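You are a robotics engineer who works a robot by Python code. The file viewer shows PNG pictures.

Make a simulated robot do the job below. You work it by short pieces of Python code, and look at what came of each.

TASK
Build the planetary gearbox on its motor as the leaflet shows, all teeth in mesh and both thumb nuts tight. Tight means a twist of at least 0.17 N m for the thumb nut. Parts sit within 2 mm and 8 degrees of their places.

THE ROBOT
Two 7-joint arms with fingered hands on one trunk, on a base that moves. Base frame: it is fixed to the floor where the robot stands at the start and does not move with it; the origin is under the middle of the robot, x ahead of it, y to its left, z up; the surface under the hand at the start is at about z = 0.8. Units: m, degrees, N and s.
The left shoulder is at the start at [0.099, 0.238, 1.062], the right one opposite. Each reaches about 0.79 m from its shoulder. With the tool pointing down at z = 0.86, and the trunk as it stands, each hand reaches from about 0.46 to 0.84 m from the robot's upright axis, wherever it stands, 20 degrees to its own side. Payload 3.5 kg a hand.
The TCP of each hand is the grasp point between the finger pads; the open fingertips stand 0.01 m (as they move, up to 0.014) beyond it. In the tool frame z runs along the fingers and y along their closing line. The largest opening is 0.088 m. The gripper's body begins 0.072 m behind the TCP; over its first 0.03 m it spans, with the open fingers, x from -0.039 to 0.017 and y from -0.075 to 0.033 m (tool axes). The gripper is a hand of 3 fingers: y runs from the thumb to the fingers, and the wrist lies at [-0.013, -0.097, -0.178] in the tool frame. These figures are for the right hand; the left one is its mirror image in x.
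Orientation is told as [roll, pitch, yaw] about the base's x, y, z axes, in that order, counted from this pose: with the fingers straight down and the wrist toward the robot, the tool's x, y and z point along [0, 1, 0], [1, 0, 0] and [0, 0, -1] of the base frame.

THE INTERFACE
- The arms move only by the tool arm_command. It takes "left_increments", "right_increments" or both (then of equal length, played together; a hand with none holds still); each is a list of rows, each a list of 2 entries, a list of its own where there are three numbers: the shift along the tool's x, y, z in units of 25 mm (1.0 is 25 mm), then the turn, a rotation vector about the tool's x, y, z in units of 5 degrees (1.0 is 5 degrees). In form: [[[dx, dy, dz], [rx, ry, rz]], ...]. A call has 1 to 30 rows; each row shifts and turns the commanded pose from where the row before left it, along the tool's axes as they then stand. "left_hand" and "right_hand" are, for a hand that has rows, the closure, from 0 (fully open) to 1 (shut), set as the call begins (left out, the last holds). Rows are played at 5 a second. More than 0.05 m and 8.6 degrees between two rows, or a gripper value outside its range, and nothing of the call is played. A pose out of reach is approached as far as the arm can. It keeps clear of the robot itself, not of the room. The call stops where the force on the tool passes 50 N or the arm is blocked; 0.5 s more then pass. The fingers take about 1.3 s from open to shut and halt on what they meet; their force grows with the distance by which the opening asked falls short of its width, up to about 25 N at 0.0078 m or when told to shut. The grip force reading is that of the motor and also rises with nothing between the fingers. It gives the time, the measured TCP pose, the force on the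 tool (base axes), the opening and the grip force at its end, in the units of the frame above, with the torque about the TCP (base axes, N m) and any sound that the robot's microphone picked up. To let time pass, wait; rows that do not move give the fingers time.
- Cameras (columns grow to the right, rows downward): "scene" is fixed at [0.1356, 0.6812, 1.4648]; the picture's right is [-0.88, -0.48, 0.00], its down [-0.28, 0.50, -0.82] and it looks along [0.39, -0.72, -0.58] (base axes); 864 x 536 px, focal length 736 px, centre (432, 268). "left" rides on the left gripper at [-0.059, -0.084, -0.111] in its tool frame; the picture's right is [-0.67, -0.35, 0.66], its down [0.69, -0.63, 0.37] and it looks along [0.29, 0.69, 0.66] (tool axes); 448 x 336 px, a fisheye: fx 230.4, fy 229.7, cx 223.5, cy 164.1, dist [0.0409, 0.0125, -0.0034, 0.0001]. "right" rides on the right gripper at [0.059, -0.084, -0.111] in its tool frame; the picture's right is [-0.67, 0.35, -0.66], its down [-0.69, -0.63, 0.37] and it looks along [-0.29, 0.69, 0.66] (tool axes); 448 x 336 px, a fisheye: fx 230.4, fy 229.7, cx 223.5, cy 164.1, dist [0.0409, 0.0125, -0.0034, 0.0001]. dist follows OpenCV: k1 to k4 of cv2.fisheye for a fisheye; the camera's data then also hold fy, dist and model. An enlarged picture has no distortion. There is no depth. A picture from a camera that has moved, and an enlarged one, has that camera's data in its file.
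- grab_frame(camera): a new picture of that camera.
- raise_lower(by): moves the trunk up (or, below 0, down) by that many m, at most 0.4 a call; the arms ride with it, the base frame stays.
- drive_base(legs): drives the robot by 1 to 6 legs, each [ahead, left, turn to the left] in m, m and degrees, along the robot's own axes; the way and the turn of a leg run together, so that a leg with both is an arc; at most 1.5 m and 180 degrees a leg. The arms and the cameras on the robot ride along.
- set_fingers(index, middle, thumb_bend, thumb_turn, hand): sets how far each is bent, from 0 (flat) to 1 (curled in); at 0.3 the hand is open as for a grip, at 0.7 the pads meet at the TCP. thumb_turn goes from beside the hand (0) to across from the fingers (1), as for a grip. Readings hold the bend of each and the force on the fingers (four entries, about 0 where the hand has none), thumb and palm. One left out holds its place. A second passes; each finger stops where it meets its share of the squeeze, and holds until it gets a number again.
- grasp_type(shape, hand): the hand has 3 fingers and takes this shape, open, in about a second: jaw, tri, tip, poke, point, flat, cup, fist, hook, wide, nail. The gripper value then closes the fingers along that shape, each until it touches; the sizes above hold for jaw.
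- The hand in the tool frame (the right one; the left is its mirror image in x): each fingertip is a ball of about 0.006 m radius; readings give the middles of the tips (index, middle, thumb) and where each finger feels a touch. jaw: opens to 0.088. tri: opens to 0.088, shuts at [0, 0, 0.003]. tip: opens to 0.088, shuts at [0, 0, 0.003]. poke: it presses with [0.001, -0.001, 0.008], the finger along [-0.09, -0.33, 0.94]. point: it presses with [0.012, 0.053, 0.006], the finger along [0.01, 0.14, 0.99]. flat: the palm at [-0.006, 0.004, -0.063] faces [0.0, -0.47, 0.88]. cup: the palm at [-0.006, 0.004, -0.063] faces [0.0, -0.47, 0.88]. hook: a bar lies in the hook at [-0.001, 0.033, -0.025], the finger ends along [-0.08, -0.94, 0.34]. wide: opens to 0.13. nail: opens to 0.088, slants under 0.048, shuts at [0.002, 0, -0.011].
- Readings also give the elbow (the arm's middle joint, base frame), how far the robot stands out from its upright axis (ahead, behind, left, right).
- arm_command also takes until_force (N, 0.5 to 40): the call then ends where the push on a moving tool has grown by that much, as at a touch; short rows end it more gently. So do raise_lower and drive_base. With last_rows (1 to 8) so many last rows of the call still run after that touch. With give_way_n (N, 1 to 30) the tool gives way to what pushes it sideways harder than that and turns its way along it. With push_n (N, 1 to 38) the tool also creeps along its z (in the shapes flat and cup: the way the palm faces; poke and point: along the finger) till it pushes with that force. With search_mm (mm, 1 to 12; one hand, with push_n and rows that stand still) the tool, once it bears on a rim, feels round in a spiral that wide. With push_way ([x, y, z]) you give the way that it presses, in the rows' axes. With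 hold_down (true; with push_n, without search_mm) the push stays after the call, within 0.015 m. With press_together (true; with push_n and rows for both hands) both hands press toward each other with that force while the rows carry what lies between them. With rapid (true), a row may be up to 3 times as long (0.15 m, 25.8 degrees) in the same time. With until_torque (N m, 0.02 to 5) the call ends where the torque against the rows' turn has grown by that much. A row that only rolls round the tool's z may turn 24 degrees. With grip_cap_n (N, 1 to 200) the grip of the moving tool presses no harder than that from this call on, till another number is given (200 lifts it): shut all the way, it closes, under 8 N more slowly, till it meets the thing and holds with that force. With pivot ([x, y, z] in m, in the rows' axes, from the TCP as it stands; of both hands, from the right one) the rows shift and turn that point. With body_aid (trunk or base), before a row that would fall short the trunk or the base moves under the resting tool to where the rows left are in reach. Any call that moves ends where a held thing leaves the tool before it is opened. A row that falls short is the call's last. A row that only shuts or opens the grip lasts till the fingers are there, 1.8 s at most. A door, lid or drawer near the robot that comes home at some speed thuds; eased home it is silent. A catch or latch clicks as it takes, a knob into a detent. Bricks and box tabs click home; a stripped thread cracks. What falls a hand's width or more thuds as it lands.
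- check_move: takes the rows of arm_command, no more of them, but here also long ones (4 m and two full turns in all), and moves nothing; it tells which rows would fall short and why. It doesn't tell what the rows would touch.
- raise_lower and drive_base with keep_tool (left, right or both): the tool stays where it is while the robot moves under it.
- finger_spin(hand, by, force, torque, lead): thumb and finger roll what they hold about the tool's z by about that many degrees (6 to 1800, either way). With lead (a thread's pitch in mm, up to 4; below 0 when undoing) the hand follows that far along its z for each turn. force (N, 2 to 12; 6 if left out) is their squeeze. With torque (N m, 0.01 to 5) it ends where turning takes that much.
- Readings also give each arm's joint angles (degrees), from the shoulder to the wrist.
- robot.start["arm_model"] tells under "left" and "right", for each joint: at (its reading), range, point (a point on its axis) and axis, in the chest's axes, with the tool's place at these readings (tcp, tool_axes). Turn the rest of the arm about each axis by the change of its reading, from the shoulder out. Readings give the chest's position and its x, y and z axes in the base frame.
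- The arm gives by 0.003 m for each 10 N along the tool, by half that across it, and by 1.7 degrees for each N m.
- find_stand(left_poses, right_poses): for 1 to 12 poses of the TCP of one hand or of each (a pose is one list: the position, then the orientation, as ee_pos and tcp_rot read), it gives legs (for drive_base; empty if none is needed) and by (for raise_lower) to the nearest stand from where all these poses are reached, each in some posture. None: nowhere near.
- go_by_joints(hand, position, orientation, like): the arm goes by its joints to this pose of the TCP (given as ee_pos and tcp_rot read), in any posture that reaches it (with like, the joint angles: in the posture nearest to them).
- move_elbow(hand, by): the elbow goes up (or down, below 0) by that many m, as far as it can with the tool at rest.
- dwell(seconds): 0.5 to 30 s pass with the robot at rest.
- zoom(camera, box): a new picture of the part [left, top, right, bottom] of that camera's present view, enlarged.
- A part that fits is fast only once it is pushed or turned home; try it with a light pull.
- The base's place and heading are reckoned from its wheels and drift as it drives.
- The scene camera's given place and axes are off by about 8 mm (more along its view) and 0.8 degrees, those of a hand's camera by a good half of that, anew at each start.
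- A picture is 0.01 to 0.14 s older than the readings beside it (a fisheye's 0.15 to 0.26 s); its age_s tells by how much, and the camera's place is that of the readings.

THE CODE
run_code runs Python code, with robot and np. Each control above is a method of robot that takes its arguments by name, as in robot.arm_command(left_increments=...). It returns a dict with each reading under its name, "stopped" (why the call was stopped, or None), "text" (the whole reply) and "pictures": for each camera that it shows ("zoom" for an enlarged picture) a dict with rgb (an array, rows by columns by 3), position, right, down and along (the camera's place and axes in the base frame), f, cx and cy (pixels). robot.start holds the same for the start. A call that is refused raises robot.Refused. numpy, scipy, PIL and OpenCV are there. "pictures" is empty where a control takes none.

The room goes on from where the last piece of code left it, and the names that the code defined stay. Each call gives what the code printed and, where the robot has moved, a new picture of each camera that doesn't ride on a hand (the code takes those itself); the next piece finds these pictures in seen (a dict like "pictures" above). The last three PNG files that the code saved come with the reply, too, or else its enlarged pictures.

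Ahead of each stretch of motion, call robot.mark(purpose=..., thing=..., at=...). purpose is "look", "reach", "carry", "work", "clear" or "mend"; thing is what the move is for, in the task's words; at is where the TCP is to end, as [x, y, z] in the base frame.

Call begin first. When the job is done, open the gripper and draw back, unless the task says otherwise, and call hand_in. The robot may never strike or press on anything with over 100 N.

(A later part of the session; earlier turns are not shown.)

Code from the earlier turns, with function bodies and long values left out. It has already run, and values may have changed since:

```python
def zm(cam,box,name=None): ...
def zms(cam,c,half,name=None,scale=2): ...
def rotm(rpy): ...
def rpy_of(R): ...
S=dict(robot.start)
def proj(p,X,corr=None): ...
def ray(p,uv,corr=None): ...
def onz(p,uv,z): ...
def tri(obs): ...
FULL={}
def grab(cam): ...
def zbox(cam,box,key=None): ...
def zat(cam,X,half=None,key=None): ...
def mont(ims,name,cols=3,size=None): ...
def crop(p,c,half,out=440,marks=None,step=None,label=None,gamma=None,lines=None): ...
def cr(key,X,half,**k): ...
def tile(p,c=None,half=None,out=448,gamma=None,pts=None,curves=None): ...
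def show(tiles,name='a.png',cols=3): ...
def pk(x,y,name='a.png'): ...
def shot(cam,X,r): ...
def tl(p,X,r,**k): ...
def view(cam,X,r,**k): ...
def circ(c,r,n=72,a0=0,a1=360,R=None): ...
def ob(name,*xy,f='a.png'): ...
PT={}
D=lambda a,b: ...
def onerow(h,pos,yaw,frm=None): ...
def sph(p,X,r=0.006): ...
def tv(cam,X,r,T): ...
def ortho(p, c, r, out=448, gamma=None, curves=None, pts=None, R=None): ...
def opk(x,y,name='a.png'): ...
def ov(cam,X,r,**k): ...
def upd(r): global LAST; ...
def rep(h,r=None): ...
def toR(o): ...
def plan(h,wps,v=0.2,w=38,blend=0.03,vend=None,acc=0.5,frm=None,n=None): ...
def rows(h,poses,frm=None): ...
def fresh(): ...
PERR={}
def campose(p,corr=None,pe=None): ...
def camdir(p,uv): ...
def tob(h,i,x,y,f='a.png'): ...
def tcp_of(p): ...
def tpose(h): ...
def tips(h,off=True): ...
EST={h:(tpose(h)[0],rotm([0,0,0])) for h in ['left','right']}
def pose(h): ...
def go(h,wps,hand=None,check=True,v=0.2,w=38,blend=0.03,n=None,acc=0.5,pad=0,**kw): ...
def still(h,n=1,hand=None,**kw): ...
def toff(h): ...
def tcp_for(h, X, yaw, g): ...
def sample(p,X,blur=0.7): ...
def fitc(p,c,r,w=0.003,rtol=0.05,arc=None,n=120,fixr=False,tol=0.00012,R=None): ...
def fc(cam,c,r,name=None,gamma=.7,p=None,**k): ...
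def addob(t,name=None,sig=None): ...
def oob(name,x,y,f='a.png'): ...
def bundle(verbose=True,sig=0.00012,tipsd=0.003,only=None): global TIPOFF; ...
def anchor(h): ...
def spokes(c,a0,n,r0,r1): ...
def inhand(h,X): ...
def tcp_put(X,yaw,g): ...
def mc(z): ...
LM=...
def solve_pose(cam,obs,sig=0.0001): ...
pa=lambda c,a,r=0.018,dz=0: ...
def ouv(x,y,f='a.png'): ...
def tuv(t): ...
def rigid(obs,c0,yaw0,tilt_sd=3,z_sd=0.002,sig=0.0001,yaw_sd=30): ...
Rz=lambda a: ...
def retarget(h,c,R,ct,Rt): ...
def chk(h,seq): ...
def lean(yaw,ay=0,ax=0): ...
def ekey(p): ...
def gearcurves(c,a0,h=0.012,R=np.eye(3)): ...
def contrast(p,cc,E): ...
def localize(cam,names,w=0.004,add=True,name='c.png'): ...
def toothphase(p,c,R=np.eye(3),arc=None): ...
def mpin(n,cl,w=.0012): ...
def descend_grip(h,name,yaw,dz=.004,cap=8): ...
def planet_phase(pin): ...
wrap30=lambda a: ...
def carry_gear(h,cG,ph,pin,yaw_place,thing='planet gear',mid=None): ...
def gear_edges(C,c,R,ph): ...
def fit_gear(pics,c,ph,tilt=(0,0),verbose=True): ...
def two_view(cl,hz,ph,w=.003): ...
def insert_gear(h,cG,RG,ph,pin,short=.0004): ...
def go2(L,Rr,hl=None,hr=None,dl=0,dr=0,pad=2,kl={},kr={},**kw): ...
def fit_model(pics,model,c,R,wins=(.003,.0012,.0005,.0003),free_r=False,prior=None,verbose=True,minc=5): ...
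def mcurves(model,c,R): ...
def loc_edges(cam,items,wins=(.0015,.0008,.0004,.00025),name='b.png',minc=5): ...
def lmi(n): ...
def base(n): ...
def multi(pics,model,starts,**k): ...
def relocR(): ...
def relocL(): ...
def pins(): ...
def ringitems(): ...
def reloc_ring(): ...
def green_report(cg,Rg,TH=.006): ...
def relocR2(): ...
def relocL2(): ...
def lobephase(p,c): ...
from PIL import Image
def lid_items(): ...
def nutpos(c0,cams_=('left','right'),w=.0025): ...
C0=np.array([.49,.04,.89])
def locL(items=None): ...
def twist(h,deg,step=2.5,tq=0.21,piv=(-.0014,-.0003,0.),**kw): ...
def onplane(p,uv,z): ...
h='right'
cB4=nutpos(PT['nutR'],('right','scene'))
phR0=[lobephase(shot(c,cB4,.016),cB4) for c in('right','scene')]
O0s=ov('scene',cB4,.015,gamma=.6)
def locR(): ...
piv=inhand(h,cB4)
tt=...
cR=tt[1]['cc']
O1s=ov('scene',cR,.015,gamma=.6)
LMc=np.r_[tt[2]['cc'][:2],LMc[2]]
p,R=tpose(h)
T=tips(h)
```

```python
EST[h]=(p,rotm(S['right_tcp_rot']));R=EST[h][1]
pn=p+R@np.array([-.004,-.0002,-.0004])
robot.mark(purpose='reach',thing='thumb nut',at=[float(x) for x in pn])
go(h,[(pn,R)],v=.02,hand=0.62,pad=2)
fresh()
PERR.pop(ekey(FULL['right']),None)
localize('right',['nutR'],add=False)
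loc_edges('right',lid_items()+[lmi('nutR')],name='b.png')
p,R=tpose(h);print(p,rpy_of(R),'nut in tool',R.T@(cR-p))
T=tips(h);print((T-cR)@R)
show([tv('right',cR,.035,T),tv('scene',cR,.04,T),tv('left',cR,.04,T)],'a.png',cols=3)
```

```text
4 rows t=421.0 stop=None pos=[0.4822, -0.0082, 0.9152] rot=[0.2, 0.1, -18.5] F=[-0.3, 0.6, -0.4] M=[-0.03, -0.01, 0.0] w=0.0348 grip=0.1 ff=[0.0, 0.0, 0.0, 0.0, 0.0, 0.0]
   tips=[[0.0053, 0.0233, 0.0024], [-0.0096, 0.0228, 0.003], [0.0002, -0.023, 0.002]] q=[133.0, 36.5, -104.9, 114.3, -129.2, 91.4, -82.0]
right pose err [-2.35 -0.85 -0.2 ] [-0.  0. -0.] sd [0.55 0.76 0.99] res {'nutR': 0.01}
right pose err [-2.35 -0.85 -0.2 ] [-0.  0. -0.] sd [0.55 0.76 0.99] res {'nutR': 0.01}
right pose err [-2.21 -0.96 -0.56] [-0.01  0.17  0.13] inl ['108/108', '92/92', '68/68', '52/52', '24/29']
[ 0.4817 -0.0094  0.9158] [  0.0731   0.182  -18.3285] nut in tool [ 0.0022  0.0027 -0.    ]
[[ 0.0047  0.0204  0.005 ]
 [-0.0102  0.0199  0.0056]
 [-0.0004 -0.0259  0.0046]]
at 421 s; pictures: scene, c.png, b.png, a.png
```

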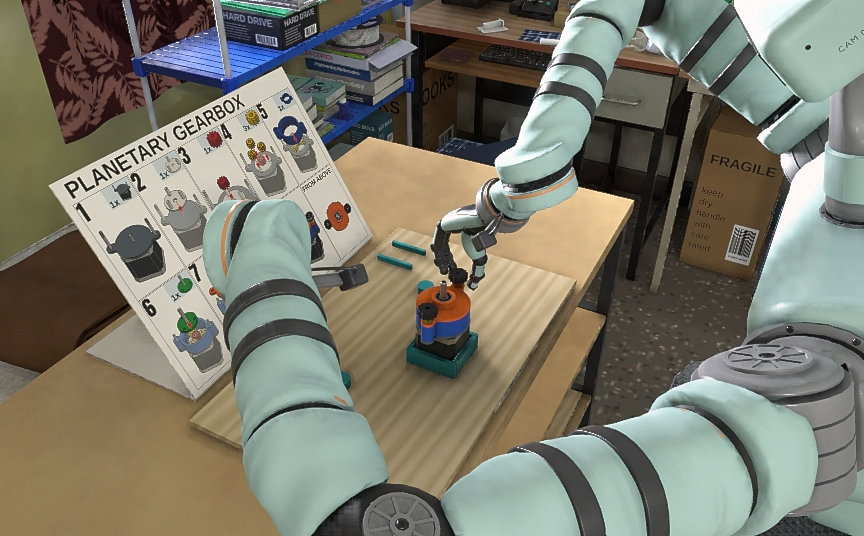

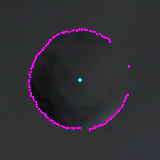

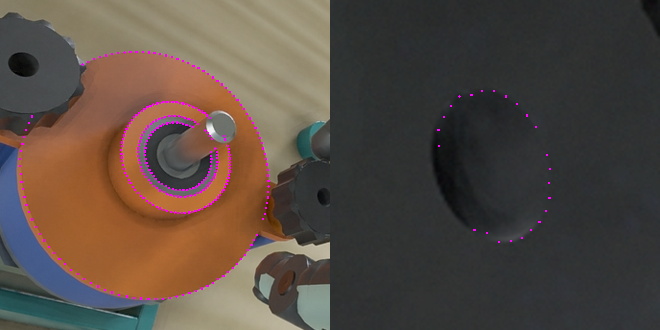

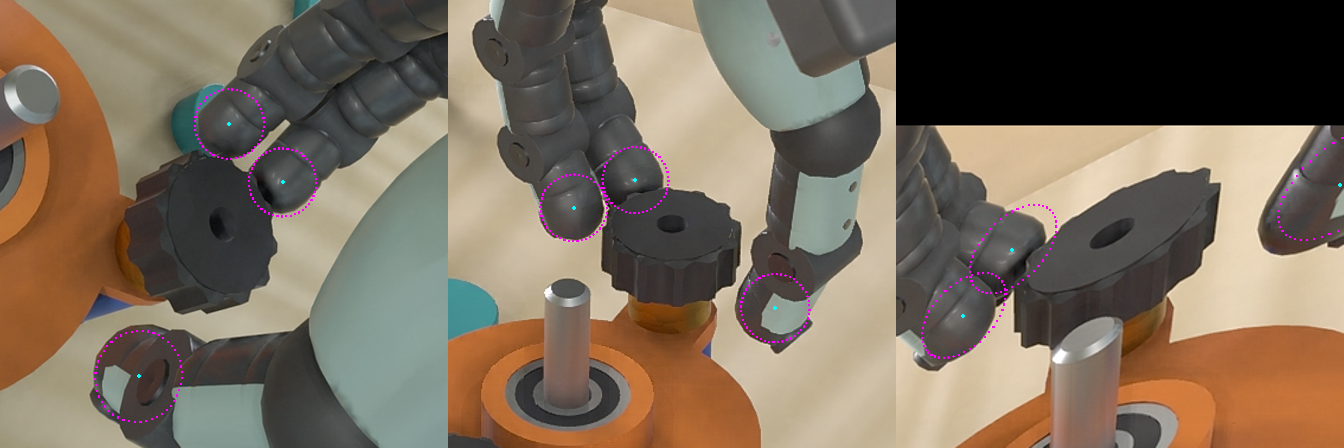

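```python
EST[h]=(p,R)
go(h,[(p+R@np.array([.0003,.002,0]),R)],v=.01,hand=1.0,grip_cap_n=18,pad=5)
print([l for l in LAST['text'].split('\n') if l.startswith('right_mean') or l.startswith('right_touch')])
piv=inhand(h,cR);print(piv)
robot.mark(purpose='work',thing='thumb nut',at=[float(x) for x in EST[h][0]])
r=twist(h,15,piv=(piv[0],piv[1],0.))
fresh()
T=tips(h)
show([tv('right',cR,.03,T),tv('scene',cR,.035,T)],'a.png',cols=2)
```

```text
7 rows t=422.9 stop=None pos=[0.4856, -0.0075, 0.9151] rot=[0.2, 0.0, -18.4] F=[-0.6, 0.1, -0.6] M=[0.0, 0.02, 0.0] w=0.0185 grip=14.6 ff=[7.9, 3.6, 0.1, 0.0, 11.7, 0.0]
   tips=[[0.0047, 0.0136, 0.0034], [-0.0102, 0.0119, 0.0026], [0.0008, -0.017, 0.0016]] q=[132.9, 36.5, -104.9, 113.9, -129.1, 91.3, -82.3]
['right_mean force: [0.08, 0.05, 0.07]', 'right_touch: [[0.0047, 0.0113, 0.0031], [-0.0063, 0.0093, 0.0027], [0.0003, -0.0121, 0.0018]]']
[ 0.0019  0.0007 -0.    ]
t=424.6 stop=None pos=[0.4841, -0.0086, 0.9144] rot=[0.3, -0.1, -33.3] F=[-1.3, -1.0, -0.4] M=[-0.03, -0.02, 0.01] w=0.015 grip=15.5 ff=[9.9, 2.7, 0.0, 0.1, 13.3, 0.0]
   tips=[[0.0059, 0.0114, 0.0028], [-0.0089, 0.0097, 0.0018], [-0.0008, -0.0128, 0.0009]] q=[133.7, 32.0, -105.1, 108.7, -125.0, 99.4, -75.9]
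['right_touch: [[0.0059, 0.0119, 0.0035], [-0.0082, 0.0097, 0.0041], [-0.0007, -0.0116, 0.0011]]']
at 425 s; pictures: scene, a.png
```

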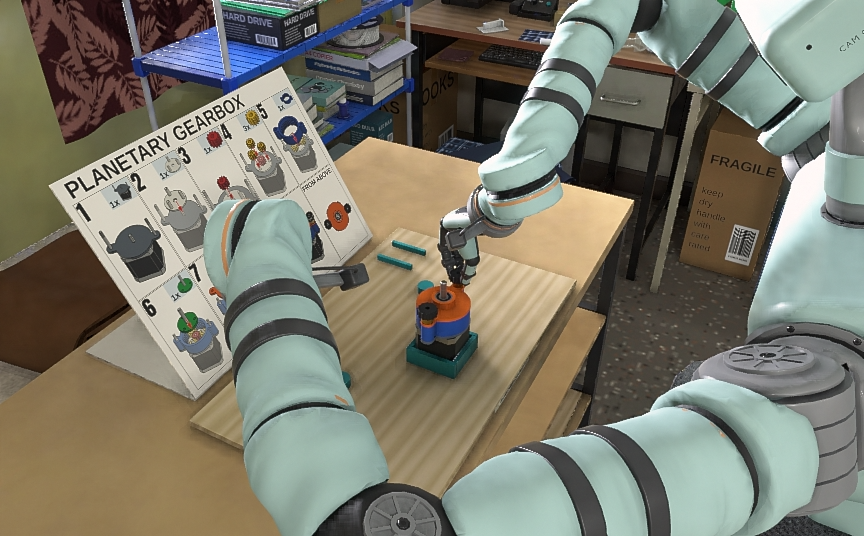

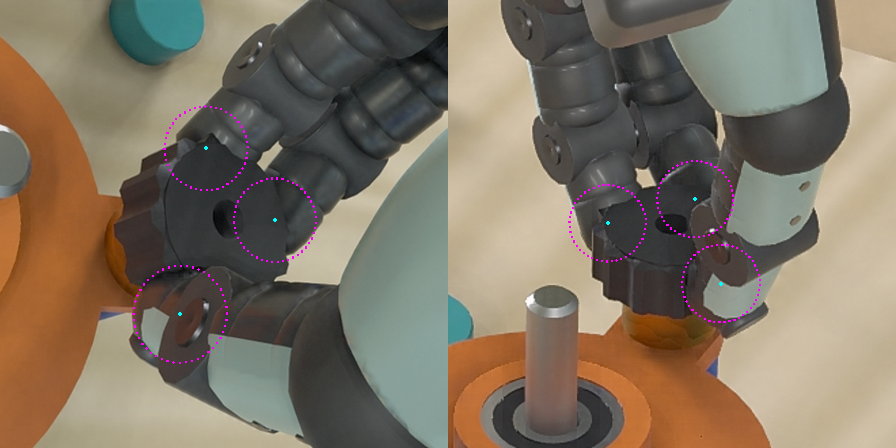

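```python
O2s=ov('scene',cR,.015,gamma=.6)
def band(p,c,a0,a1):
    a=np.radians(np.linspace(a0,a1,900));z=np.linspace(.001,-.012,130)
    X=c+np.stack([.0119*np.cos(a)[None,:]+0*z[:,None],.0119*np.sin(a)[None,:]+0*z[:,None],z[:,None]+0*a[None,:]],-1)
    I,ok=sample(p,X);return (255*(np.clip(I,0,255)/255)**.5).astype(np.uint8)
B=np.concatenate([band(O['p'],c,30,210) for O,c in((O0s,cB4),(O1s,cR),(O2s,cR))],0)
Image.fromarray(B).save('b.png')
show([O0s,O1s,O2s],'a.png',cols=3)
print(LAST['text'])
```

```text
time_s: 424.6
left_ee_pos: [0.5701, 0.2487, 0.961]
left_tcp_rot: [0.0, -0.2, -35.2]
left_ft_force: [0.1, -0.3, 0.0]
left_moment: [-0.03, -0.01, 0.01]
left_width: 0.0398
left_finger_force: 0.0
left_shape: jaw
left_bend: [0.52, 0.52, 0.52, 1.0]
left_finger forces: [0.0, 0.0, 0.1, 0.0, 0.1, 0.0]
left_fingertips: [[-0.0051, 0.025, 0.0028], [0.0087, 0.0269, 0.0034], [-0.0001, -0.0262, 0.0021]]
left_joint angles: [84.4, 83.0, -57.8, 105.0, 112.0, -68.3, 27.8]
left_elbow: [0.2647, 0.4883, 1.1128]
right_ee_pos: [0.4841, -0.0086, 0.9144]
right_tcp_rot: [0.3, -0.1, -33.3]
right_ft_force: [-1.3, -1.0, -0.4]
right_moment: [-0.03, -0.02, 0.01]
right_width: 0.015
right_finger_force: 15.5
right_shape: jaw
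right_bend: [0.66, 0.68, 0.62, 1.0]
right_finger forces: [9.9, 2.7, 0.0, 0.1, 13.3, 0.0]
right_fingertips: [[0.0059, 0.0114, 0.0028], [-0.0089, 0.0097, 0.0018], [-0.0008, -0.0128, 0.0009]]
right_touch: [[0.0059, 0.0119, 0.0035], [-0.0082, 0.0097, 0.0041], [-0.0007, -0.0116, 0.0011]]
right_joint angles: [133.7, 32.0, -105.1, 108.7, -125.0, 99.4, -75.9]
right_elbow: [0.3718, -0.2187, 1.2334]
right joints allow a turn about the tool's z of: [260.0, -90.0]
trunk travel left (down, up): [-0.15, 0.305]
robot x, y, heading: [0.001, 0.0, -0.1]
stands out: [0.626, 0.234, 0.556, 0.298]
chest position: [0.048, 0.0007, 1.0668]
chest axes: [[0.9694, -0.0003, -0.2456], [0.0001, 1.0, -0.0011], [0.2456, 0.001, 0.9694]]
at 425 s; pictures: b.png, a.png
```

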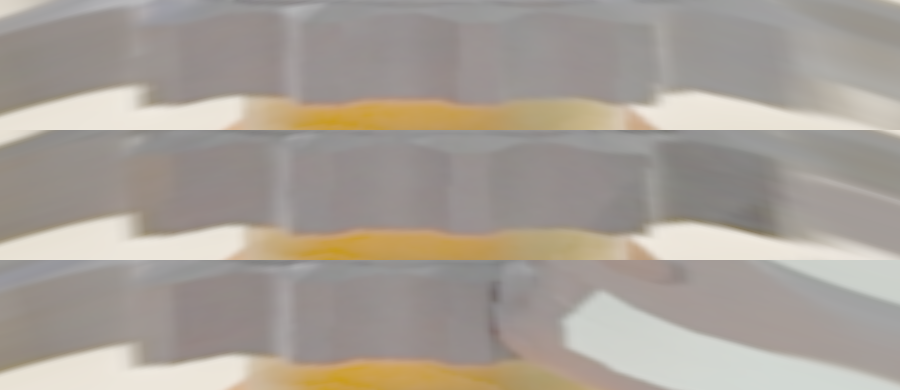

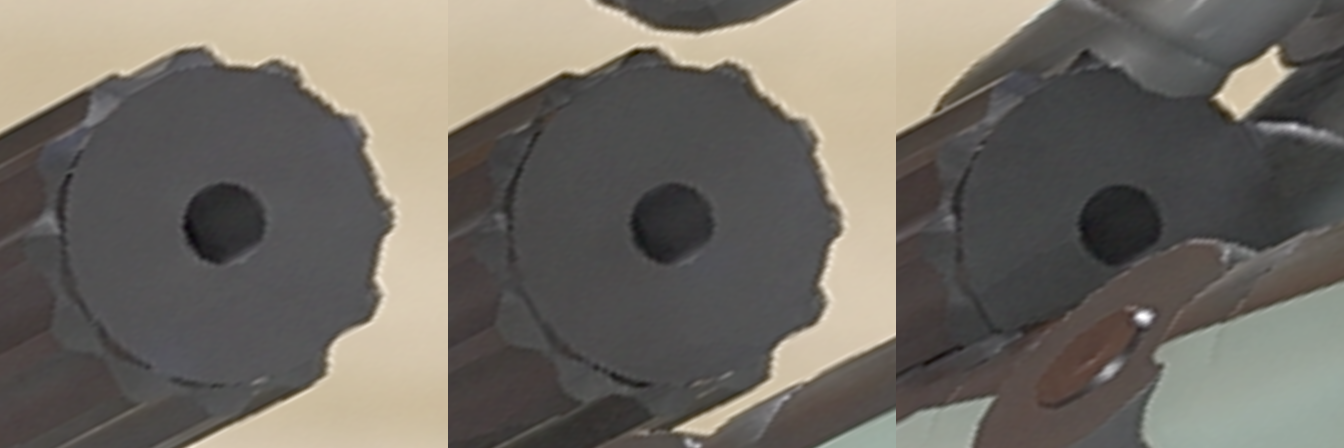

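```python
r=twist(h,15,piv=(piv[0],piv[1],0.),tq=0.21)
fresh()
T=tips(h)
O3s=ov('scene',cR,.015,gamma=.6)
B=np.concatenate([band(O['p'],c,30,210) for O,c in((O0s,cB4),(O1s,cR),(O2s,cR),(O3s,cR))],0)
Image.fromarray(B).save('b.png')
show([tv('right',cR,.03,T),tv('scene',cR,.035,T),view('left',cR,.035,gamma=.7)],'a.png',cols=3)
```

```text
t=426.4 stop=None pos=[0.484, -0.0086, 0.9164] rot=[0.2, 0.1, -48.0] F=[-2.2, -1.0, -0.1] M=[-0.05, -0.01, 0.16] w=0.0109 grip=17.7 ff=[13.5, 3.2, 0.0, 0.0, 18.0, 0.0]
   tips=[[0.006, 0.0108, 0.0026], [-0.0091, 0.008, 0.0024], [-0.0025, -0.0119, 0.0007]] q=[133.8, 28.1, -105.3, 102.1, -120.2, 106.5, -70.8]
['right_touch: [[0.0069, 0.0107, 0.0025], [-0.0082, 0.0081, 0.0024], [-0.003, -0.0119, 0.001]]']
at 426 s; pictures: scene, b.png, a.png
```

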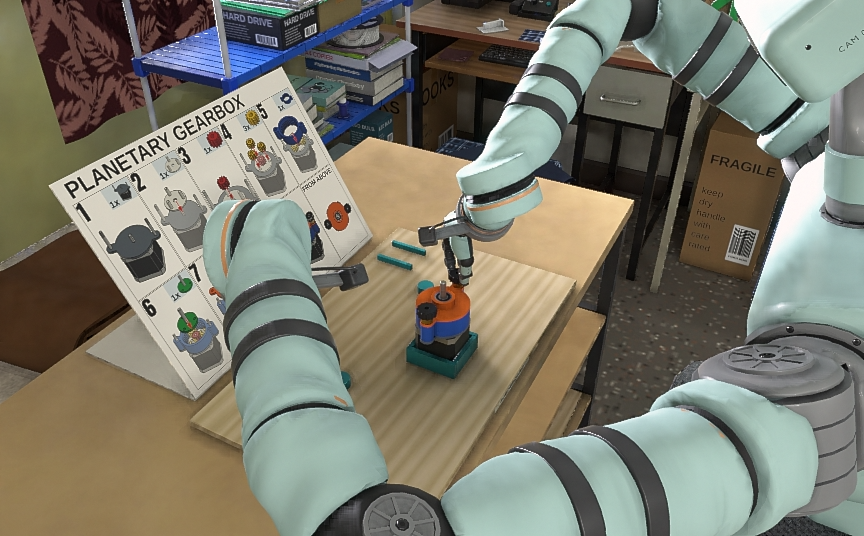

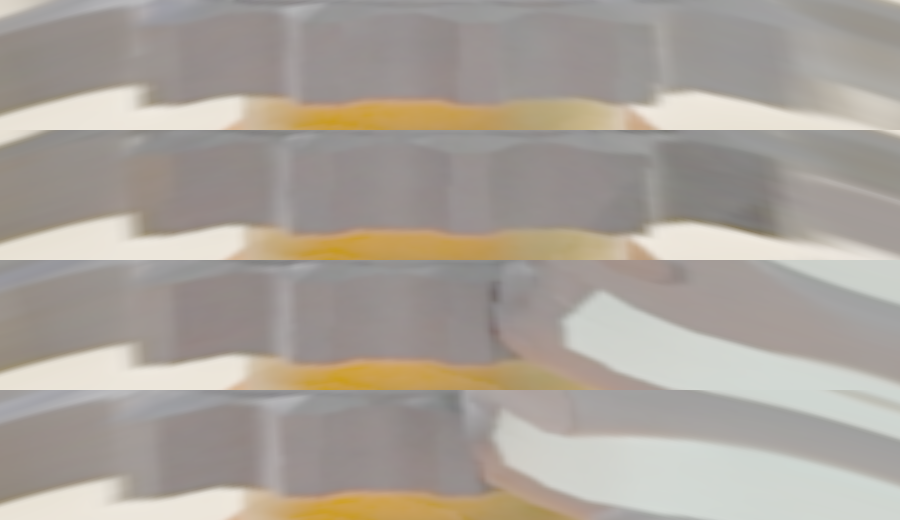

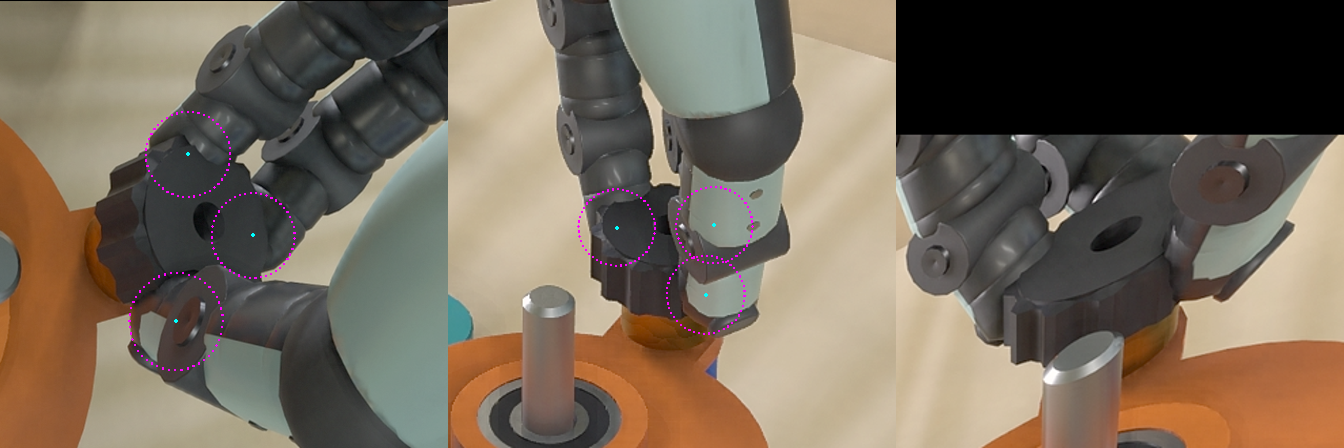

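```python
r=twist(h,8,step=2,piv=(piv[0],piv[1],0.),tq=0.07)
fresh()
T=tips(h)
O4s=ov('scene',cR,.015,gamma=.6)
B=np.concatenate([band(O['p'],c,30,210) for O,c in((O1s,cR),(O2s,cR),(O3s,cR),(O4s,cR))],0)
Image.fromarray(B).save('b.png')
show([tv('right',cR,.03,T),tv('scene',cR,.035,T),view('left',cR,.035,gamma=.7)],'a.png',cols=3)
```

```text
t=427.9 stop=stopped in row 4 (right hand): the torque grew by the amount asked; the commanded pose is now the measured one pos=[0.4823, -0.0087, 0.9163] rot=[0.0, 0.2, -55.1] F=[-3.2, -2.1, -1.0] M=[-0.01, -0.03, 0.2] w=0.0092 grip=17.8 ff=[20.4, 6.4, 0.0, 0.1, 20.4, 0.0]
   tips=[[0.0091, 0.0116, 0.0029], [-0.0093, 0.0057, 0.0015], [-0.0016, -0.0112, 0.0009]] q=[133.7, 26.3, -105.6, 98.6, -117.8, 109.8, -68.7]
['right_touch: [[0.0102, 0.0115, 0.0027], [-0.0065, 0.0064, 0.0039], [-0.0008, -0.011, 0.0011]]']
at 428 s; pictures: scene, b.png, a.png
```

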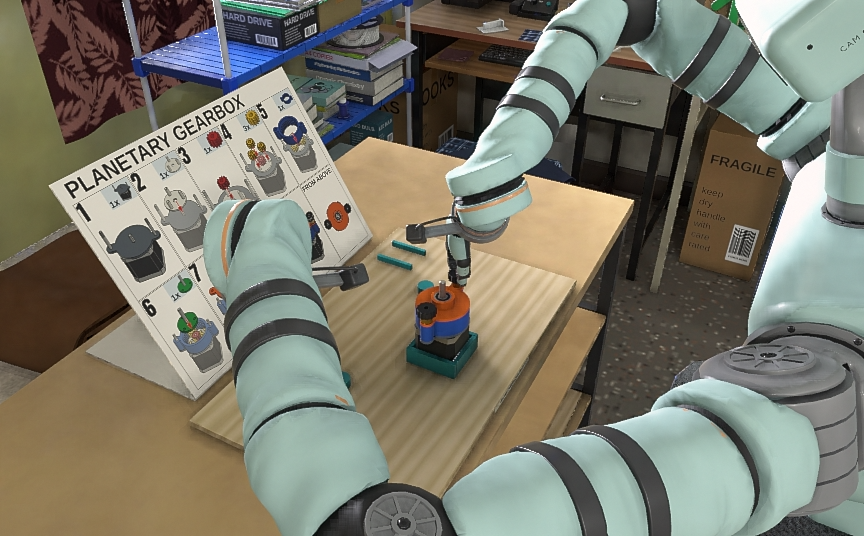

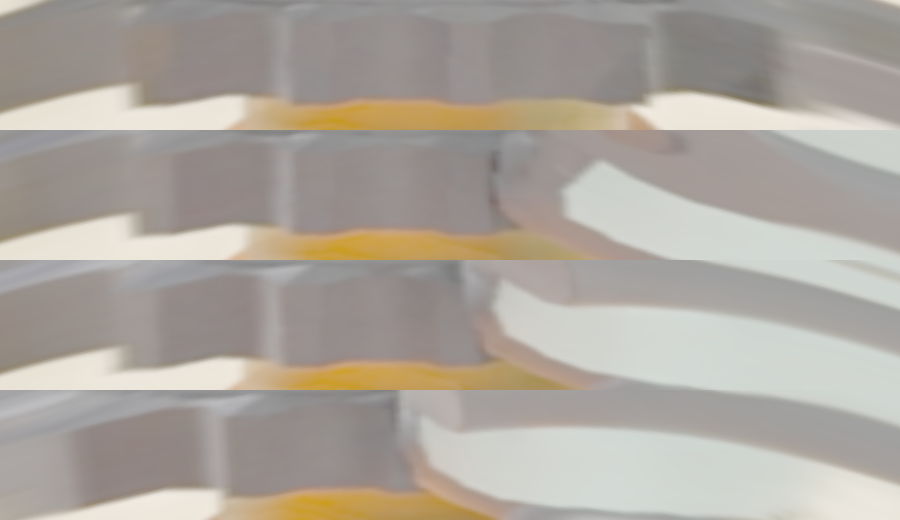

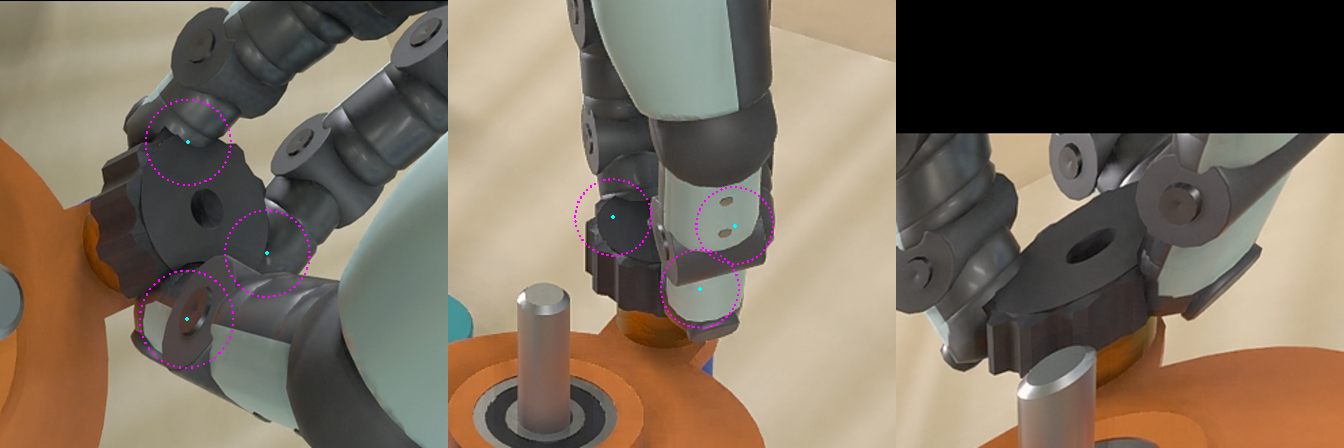

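```python
PERR.pop(ekey(FULL['right']),None)
p,R=tpose(h);EST[h]=(p,rotm(S['right_tcp_rot']));R=EST[h][1]
robot.mark(purpose='clear',thing='thumb nut',at=[float(x) for x in p+[0,0,.03]])
still(h,1,hand=0.56)
fresh()
tt=[fc('scene',PT['nutL'],.00265,'nutL',w=.004),fc('scene',LMc+[0,0,.00918],.01082,'brg',w=.004),fc('scene',PT['teal'],LM['teal'],'teal',w=.004),fc('left',cR,.00265,'nutR',w=.004),fc('right',cR,.00265,'nutR',w=.004)]
O5s=ov('scene',cR,.015,gamma=.6)
B=np.concatenate([band(O['p'],c,30,210) for O,c in((O1s,cR),(O3s,cR),(O4s,cR),(O5s,cR))],0)
Image.fromarray(B).save('b.png')
show([view('right',cR,.03,gamma=.7),view('scene',cR,.035,gamma=.7),view('left',cR,.035,gamma=.7)],'a.png',cols=3)
```

```text
t=430.8 stop=None pos=[0.4819, -0.0061, 0.9145] rot=[0.1, 0.2, -55.5] F=[0.4, -1.6, 1.1] M=[-0.02, 0.01, 0.0] w=0.0394 grip=0.0 ff=[1.3, 0.2, 0.0, 0.0, 0.0, 0.0]
   tips=[[0.0052, 0.027, 0.0027], [-0.0086, 0.025, 0.0029], [-0.0004, -0.0256, 0.0032]] q=[133.7, 26.0, -105.5, 98.5, -117.8, 110.0, -68.3]
scene nutL c [0.4862 0.0774 0.9158] d [3.08 3.81] r 2.391 n 60
scene brg c [0.4873 0.0291 0.9056] d [ 3.75 -3.62] r 11.438 n 34
scene teal c [ 0.5751 -0.0794  0.8215] d [ 4.13 -4.  ] r 12.459 n 27
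left nutR c [ 0.4854 -0.0072  0.9158] d [0.44 0.89] r 3.281 n 40
right nutR c [ 0.4815 -0.0101  0.9158] d [-3.47 -1.96] r 2.77 n 27
at 431 s; pictures: scene, b.png, a.png
```

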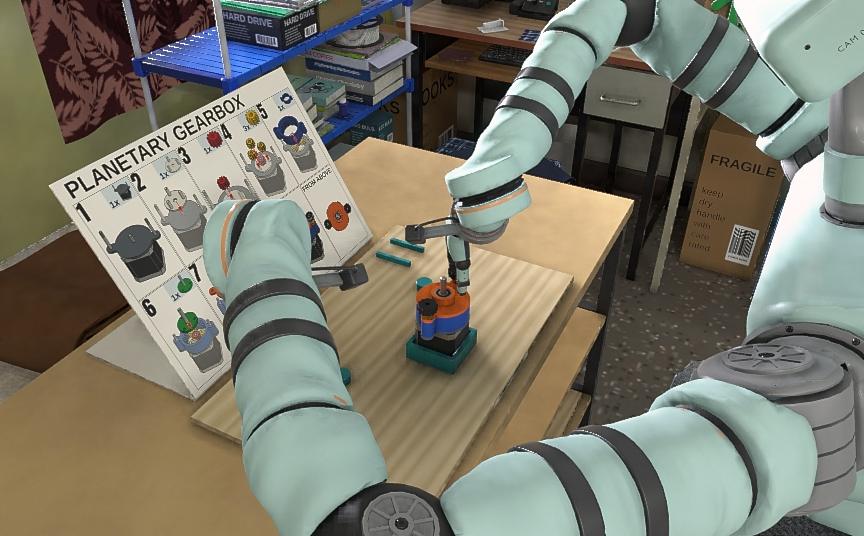

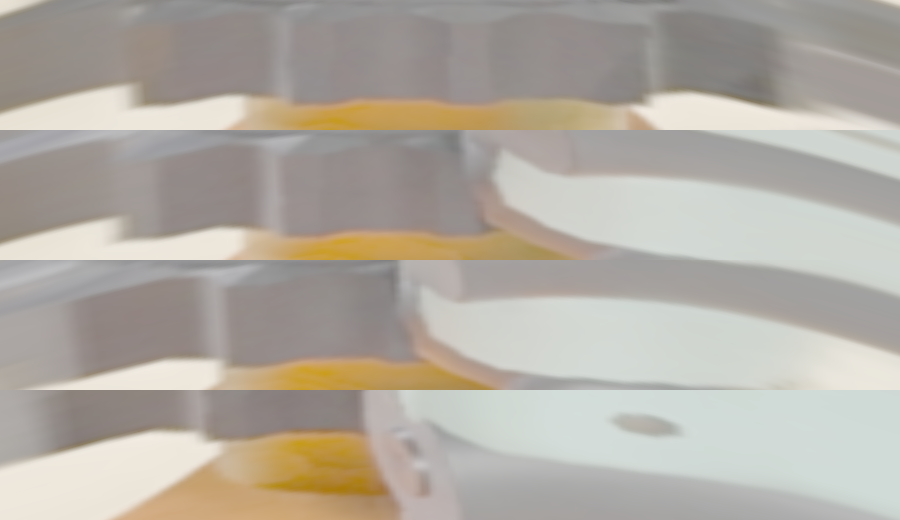

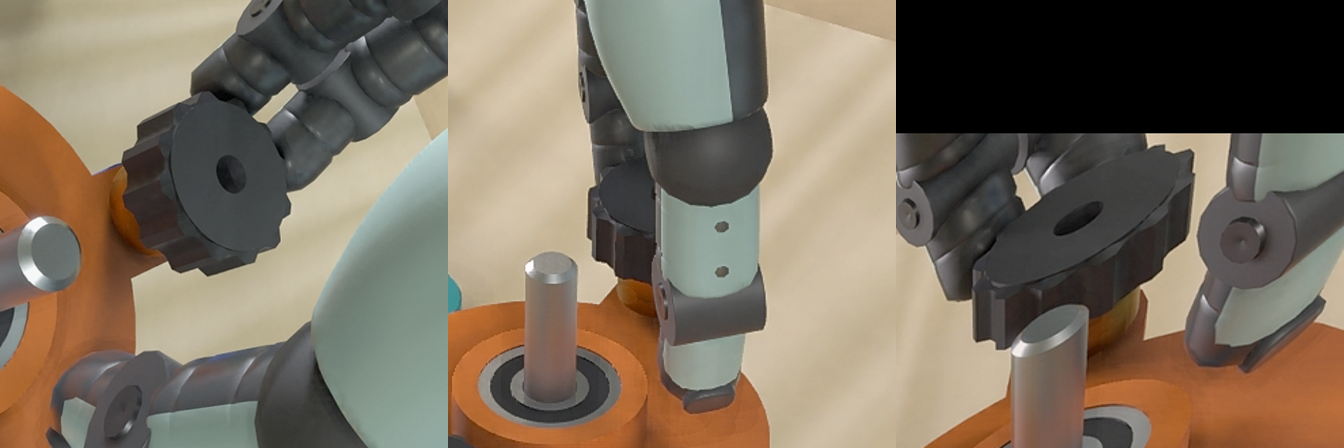

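```python
print(LAST['text'])
sh=np.array([.004,-.0075,0])
tt=[fc('scene',PT['nutL']+sh,.00265,'nutL',w=.005),fc('scene',LMc+[0,0,.00918]+sh,.01082,'brg',w=.005),fc('scene',PT['teal']+sh,LM['teal'],'teal',w=.005),fc('right',cR+sh,.00265,'nutR',w=.005)]
show(tt,'c.png',cols=4)
T=tips(h);print(T,tt[3]['cc'])
show([view('right',T[0],.018,gamma=.6,out=640),view('left',T[0],.018,gamma=.6,out=640)],'a.png',cols=2)
show([view('scene',C0,.1,gamma=.7,out=640),view('left',C0,.09,gamma=.7,out=640)],'b.png',cols=2)
```

```text
time_s: 430.8
left_ee_pos: [0.5716, 0.2485, 0.9606]
left_tcp_rot: [0.0, -0.2, -35.2]
left_ft_force: [-0.6, -0.2, -0.4]
left_mean force: [-0.09, -0.03, 0.03]
left_moment: [-0.01, 0.04, 0.01]
left_width: 0.0398
left_finger_force: 0.1
left_shape: jaw
left_bend: [0.52, 0.52, 0.52, 1.0]
left_finger forces: [0.0, 0.1, 0.0, 0.0, 0.0, 0.1]
left_fingertips: [[-0.0051, 0.025, 0.0028], [0.0087, 0.0269, 0.0034], [-0.0001, -0.0262, 0.0021]]
left_joint angles: [84.5, 83.0, -57.8, 105.0, 112.0, -68.3, 27.8]
left_elbow: [0.2675, 0.4867, 1.1115]
right_ee_pos: [0.4819, -0.0061, 0.9145]
right_tcp_rot: [0.1, 0.2, -55.5]
right_ft_force: [0.4, -1.6, 1.1]
right_mean force: [-2.21, 1.66, -1.06]
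right_moment: [-0.02, 0.01, 0.0]
right_width: 0.0394
right_finger_force: 0.0
right_shape: jaw
right_bend: [0.51, 0.53, 0.53, 1.0]
right_finger forces: [1.3, 0.2, 0.0, 0.0, 0.0, 0.0]
right_fingertips: [[0.0052, 0.027, 0.0027], [-0.0086, 0.025, 0.0029], [-0.0004, -0.0256, 0.0032]]
right_touch: [[0.0045, 0.0225, 0.0037], -, -]
right_joint angles: [133.7, 26.0, -105.5, 98.5, -117.8, 110.0, -68.3]
right_elbow: [0.3662, -0.1888, 1.226]
right joints allow a turn about the tool's z of: [230.0, -120.0]
trunk travel left (down, up): [-0.15, 0.305]
robot x, y, heading: [0.001, 0.0, -0.1]
stands out: [0.626, 0.234, 0.556, 0.295]
chest position: [0.0476, 0.0013, 1.0665]
chest axes: [[0.9692, -0.0003, -0.2462], [0.0, 1.0, -0.0012], [0.2462, 0.0012, 0.9692]]
scene nutL c [0.4871 0.0667 0.9158] d [0.05 0.61] r 2.729 n 107
scene brg c [0.4878 0.0259 0.9056] d [0.31 0.59] r 10.799 n 97
scene teal c [ 0.5767 -0.0815  0.8215] d [1.7  1.34] r 11.5 n 86
right nutR c [ 0.4908 -0.0126  0.9158] d [1.84 2.97] r 2.715 n 120
[[ 0.5039 -0.0257  0.9089]
 [ 0.4914 -0.0319  0.9087]
 [ 0.4694  0.0144  0.9085]] [ 0.4908 -0.0126  0.9158]
at 431 s; pictures: c.png, a.png, b.png
```

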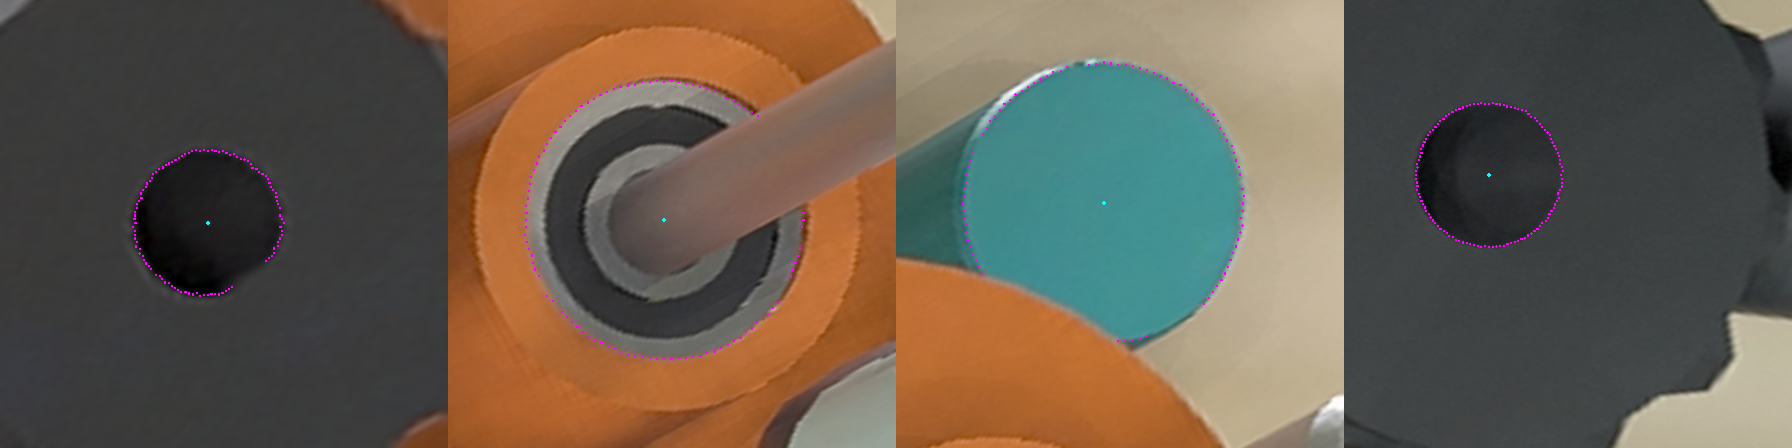

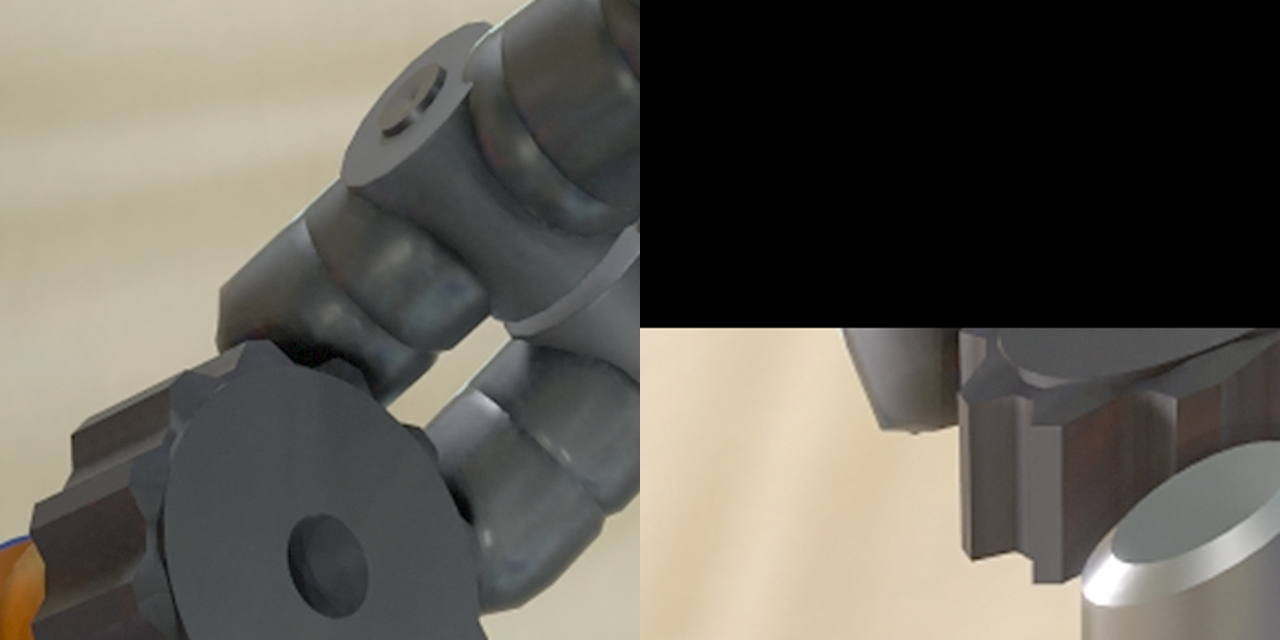

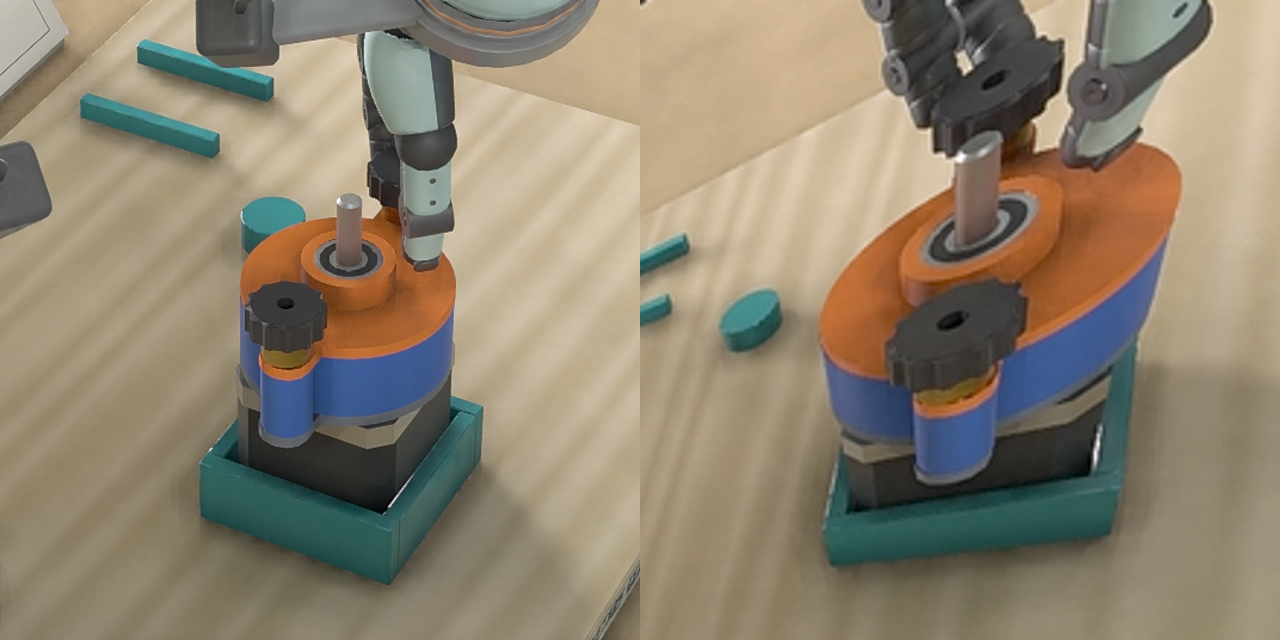

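```python
PT['nutL']=tt[0]['cc'].copy();LMc=np.r_[tt[1]['cc'][:2],LMc[2]];PT['lidM']=LMc;PT['teal']=tt[2]['cc'].copy()
PERR.pop(ekey(FULL['right']),None)
p,R=tpose(h);EST[h]=(p,rotm(S['right_tcp_rot']));R=EST[h][1]
d=R@np.array([0,.0045,0])
robot.mark(purpose='clear',thing='thumb nut',at=[float(x) for x in p+d+[0,0,.03]])
go(h,[(p+d+[0,0,.002],R),(p+d+[0,0,.03],R)],v=.025,blend=.002,until_force=4)
fresh()
tt=[fc('scene',PT['nutL'],.00265,'nutL',w=.004),fc('scene',LMc+[0,0,.00918],.01082,'brg',w=.004),fc('scene',PT['teal'],LM['teal'],'teal',w=.004)]
show([view('scene',C0,.1,gamma=.7,out=640),view('left',C0,.09,gamma=.7,out=640)],'b.png',cols=2)
```

```text
7 rows t=432.7 stop=None pos=[0.4856, -0.0118, 0.9462] rot=[0.1, 0.2, -55.5] F=[0.7, -0.1, -0.4] M=[-0.05, 0.02, -0.03] w=0.038 grip=0.0 ff=[0.0, 0.1, 0.0, 0.1, 0.1, 0.0]
   tips=[[0.005, 0.0252, 0.0032], [-0.0086, 0.025, 0.0029], [-0.0004, -0.0256, 0.0032]] q=[137.1, 28.3, -105.3, 98.2, -115.8, 111.3, -72.3]
scene nutL c [0.4873 0.0664 0.9158] d [ 0.15 -0.25] r 2.701 n 103
scene brg c [0.4879 0.0257 0.9056] d [ 0.11 -0.14] r 10.794 n 91
scene teal c [ 0.5767 -0.0815  0.8215] d [ 0.04 -0.02] r 11.484 n 83
at 433 s; pictures: scene, b.png
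```

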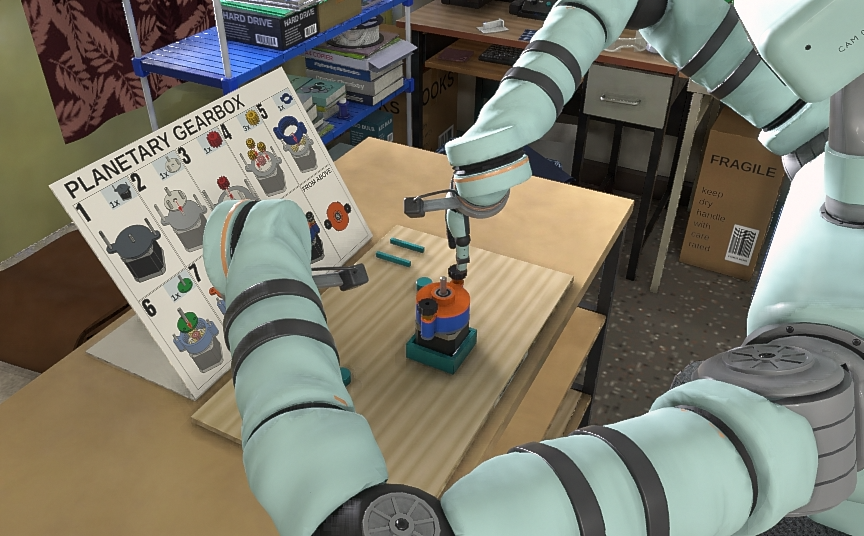

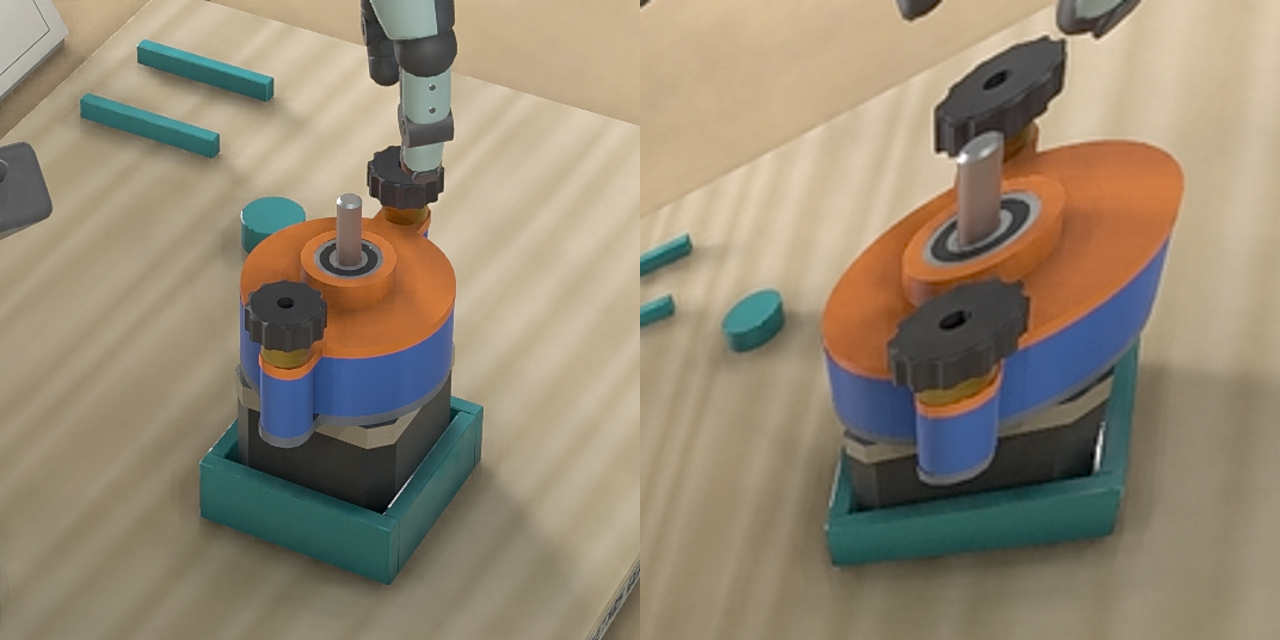

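```python
PT['nutL']=tt[0]['cc'].copy();LMc=np.r_[tt[1]['cc'][:2],LMc[2]];PT['lidM']=LMc;PT['teal']=tt[2]['cc'].copy()
PT['nutR']=np.r_[2*LMc[:2]-PT['nutL'][:2]+[.001,0],.9158]
PERR.pop(ekey(FULL['right']),None);PERR.pop(ekey(FULL['left']),None)
localize('right',['nutR'],add=False)
loc_edges('right',lid_items(),name='b.png')
localize('left',['nutL','teal'],add=False)
loc_edges('left',lid_items()+[lmi('nutL'),lmi('teal')],name='b.png')
cR2=nutpos(PT['nutR'],('right','left'))
a=fc('right',PT['nutR'],.00265,'nutR',w=.003);cR2=a['cc']
print('axis angle',np.degrees(np.arctan2(*(PT['nutL']-cR2)[1::-1])))
O6s=ov('scene',cR2,.015,gamma=.6);O6r=ov('right',cR2,.015,gamma=.6);O6l=ov('scene',PT['nutL'],.015,gamma=.6)
B=np.concatenate([band(O['p'],c,30,210) for O,c in((O1s,cR),(O6s,cR2))],0)
Image.fromarray(B).save('b.png')
print('R',[lobephase(shot(c,cR2,.016),cR2) for c in('right','scene','left')],'L',[lobephase(shot(c,PT['nutL'],.016),PT['nutL']) for c in('scene','left')])
show([O1s,O6s,O6r,O6l],'a.png',cols=4)
```

```text
right pose err [ 0.85 -0.16  0.11] [-0. -0.  0.] sd [0.12 0.73 0.96] res {'nutR': 0.01}
right pose err [ 0.85 -0.16  0.11] [-0. -0.  0.] sd [0.12 0.73 0.96] res {'nutR': 0.01}
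right pose err [ 0.78 -0.55 -0.39] [ 0.02 -0.01 -0.  ] inl ['105/105', '99/99', '66/66', '57/57']
left pose err [-1.05  0.3   0.77] [-0.09 -0.08  0.06] sd [0.24 0.84 0.86] res {'nutL': 0.03, 'teal': 0.03}
left pose err [-1.07  0.1   0.75] [-0.02 -0.05  0.09] sd [0.24 0.82 0.85] res {'nutL': 0.03, 'teal': 0.03}
left pose err [-0.87 -1.02  0.46] [ 0.02 -0.32 -0.  ] inl ['103/103', '93/93', '65/65', '54/54', '30/30', '78/78']
right hole c [ 0.4895 -0.015   0.9158] d [-0.07  0.01] r 2.74 n 115
left hole c [ 0.4895 -0.0149  0.9158] d [-0.16  0.1 ] r 2.756 n 84
nut top [ 0.4895 -0.0151  0.9157] [0. 0.]
right nutR c [ 0.4895 -0.015   0.9158] d [-0.07  0.01] r 2.738 n 114
axis angle 91.60887302519914
R [(21.594796772738967, 15.283422244247376), (18.78547159266148, 8.198541791099148), (15.38568265732656, 5.163510564510669)] L [(29.98983539640639, 1.0797329374225682), (29.26762193956044, 0.8973331301057541)]
at 433 s; pictures: c.png, b.png, a.png
```

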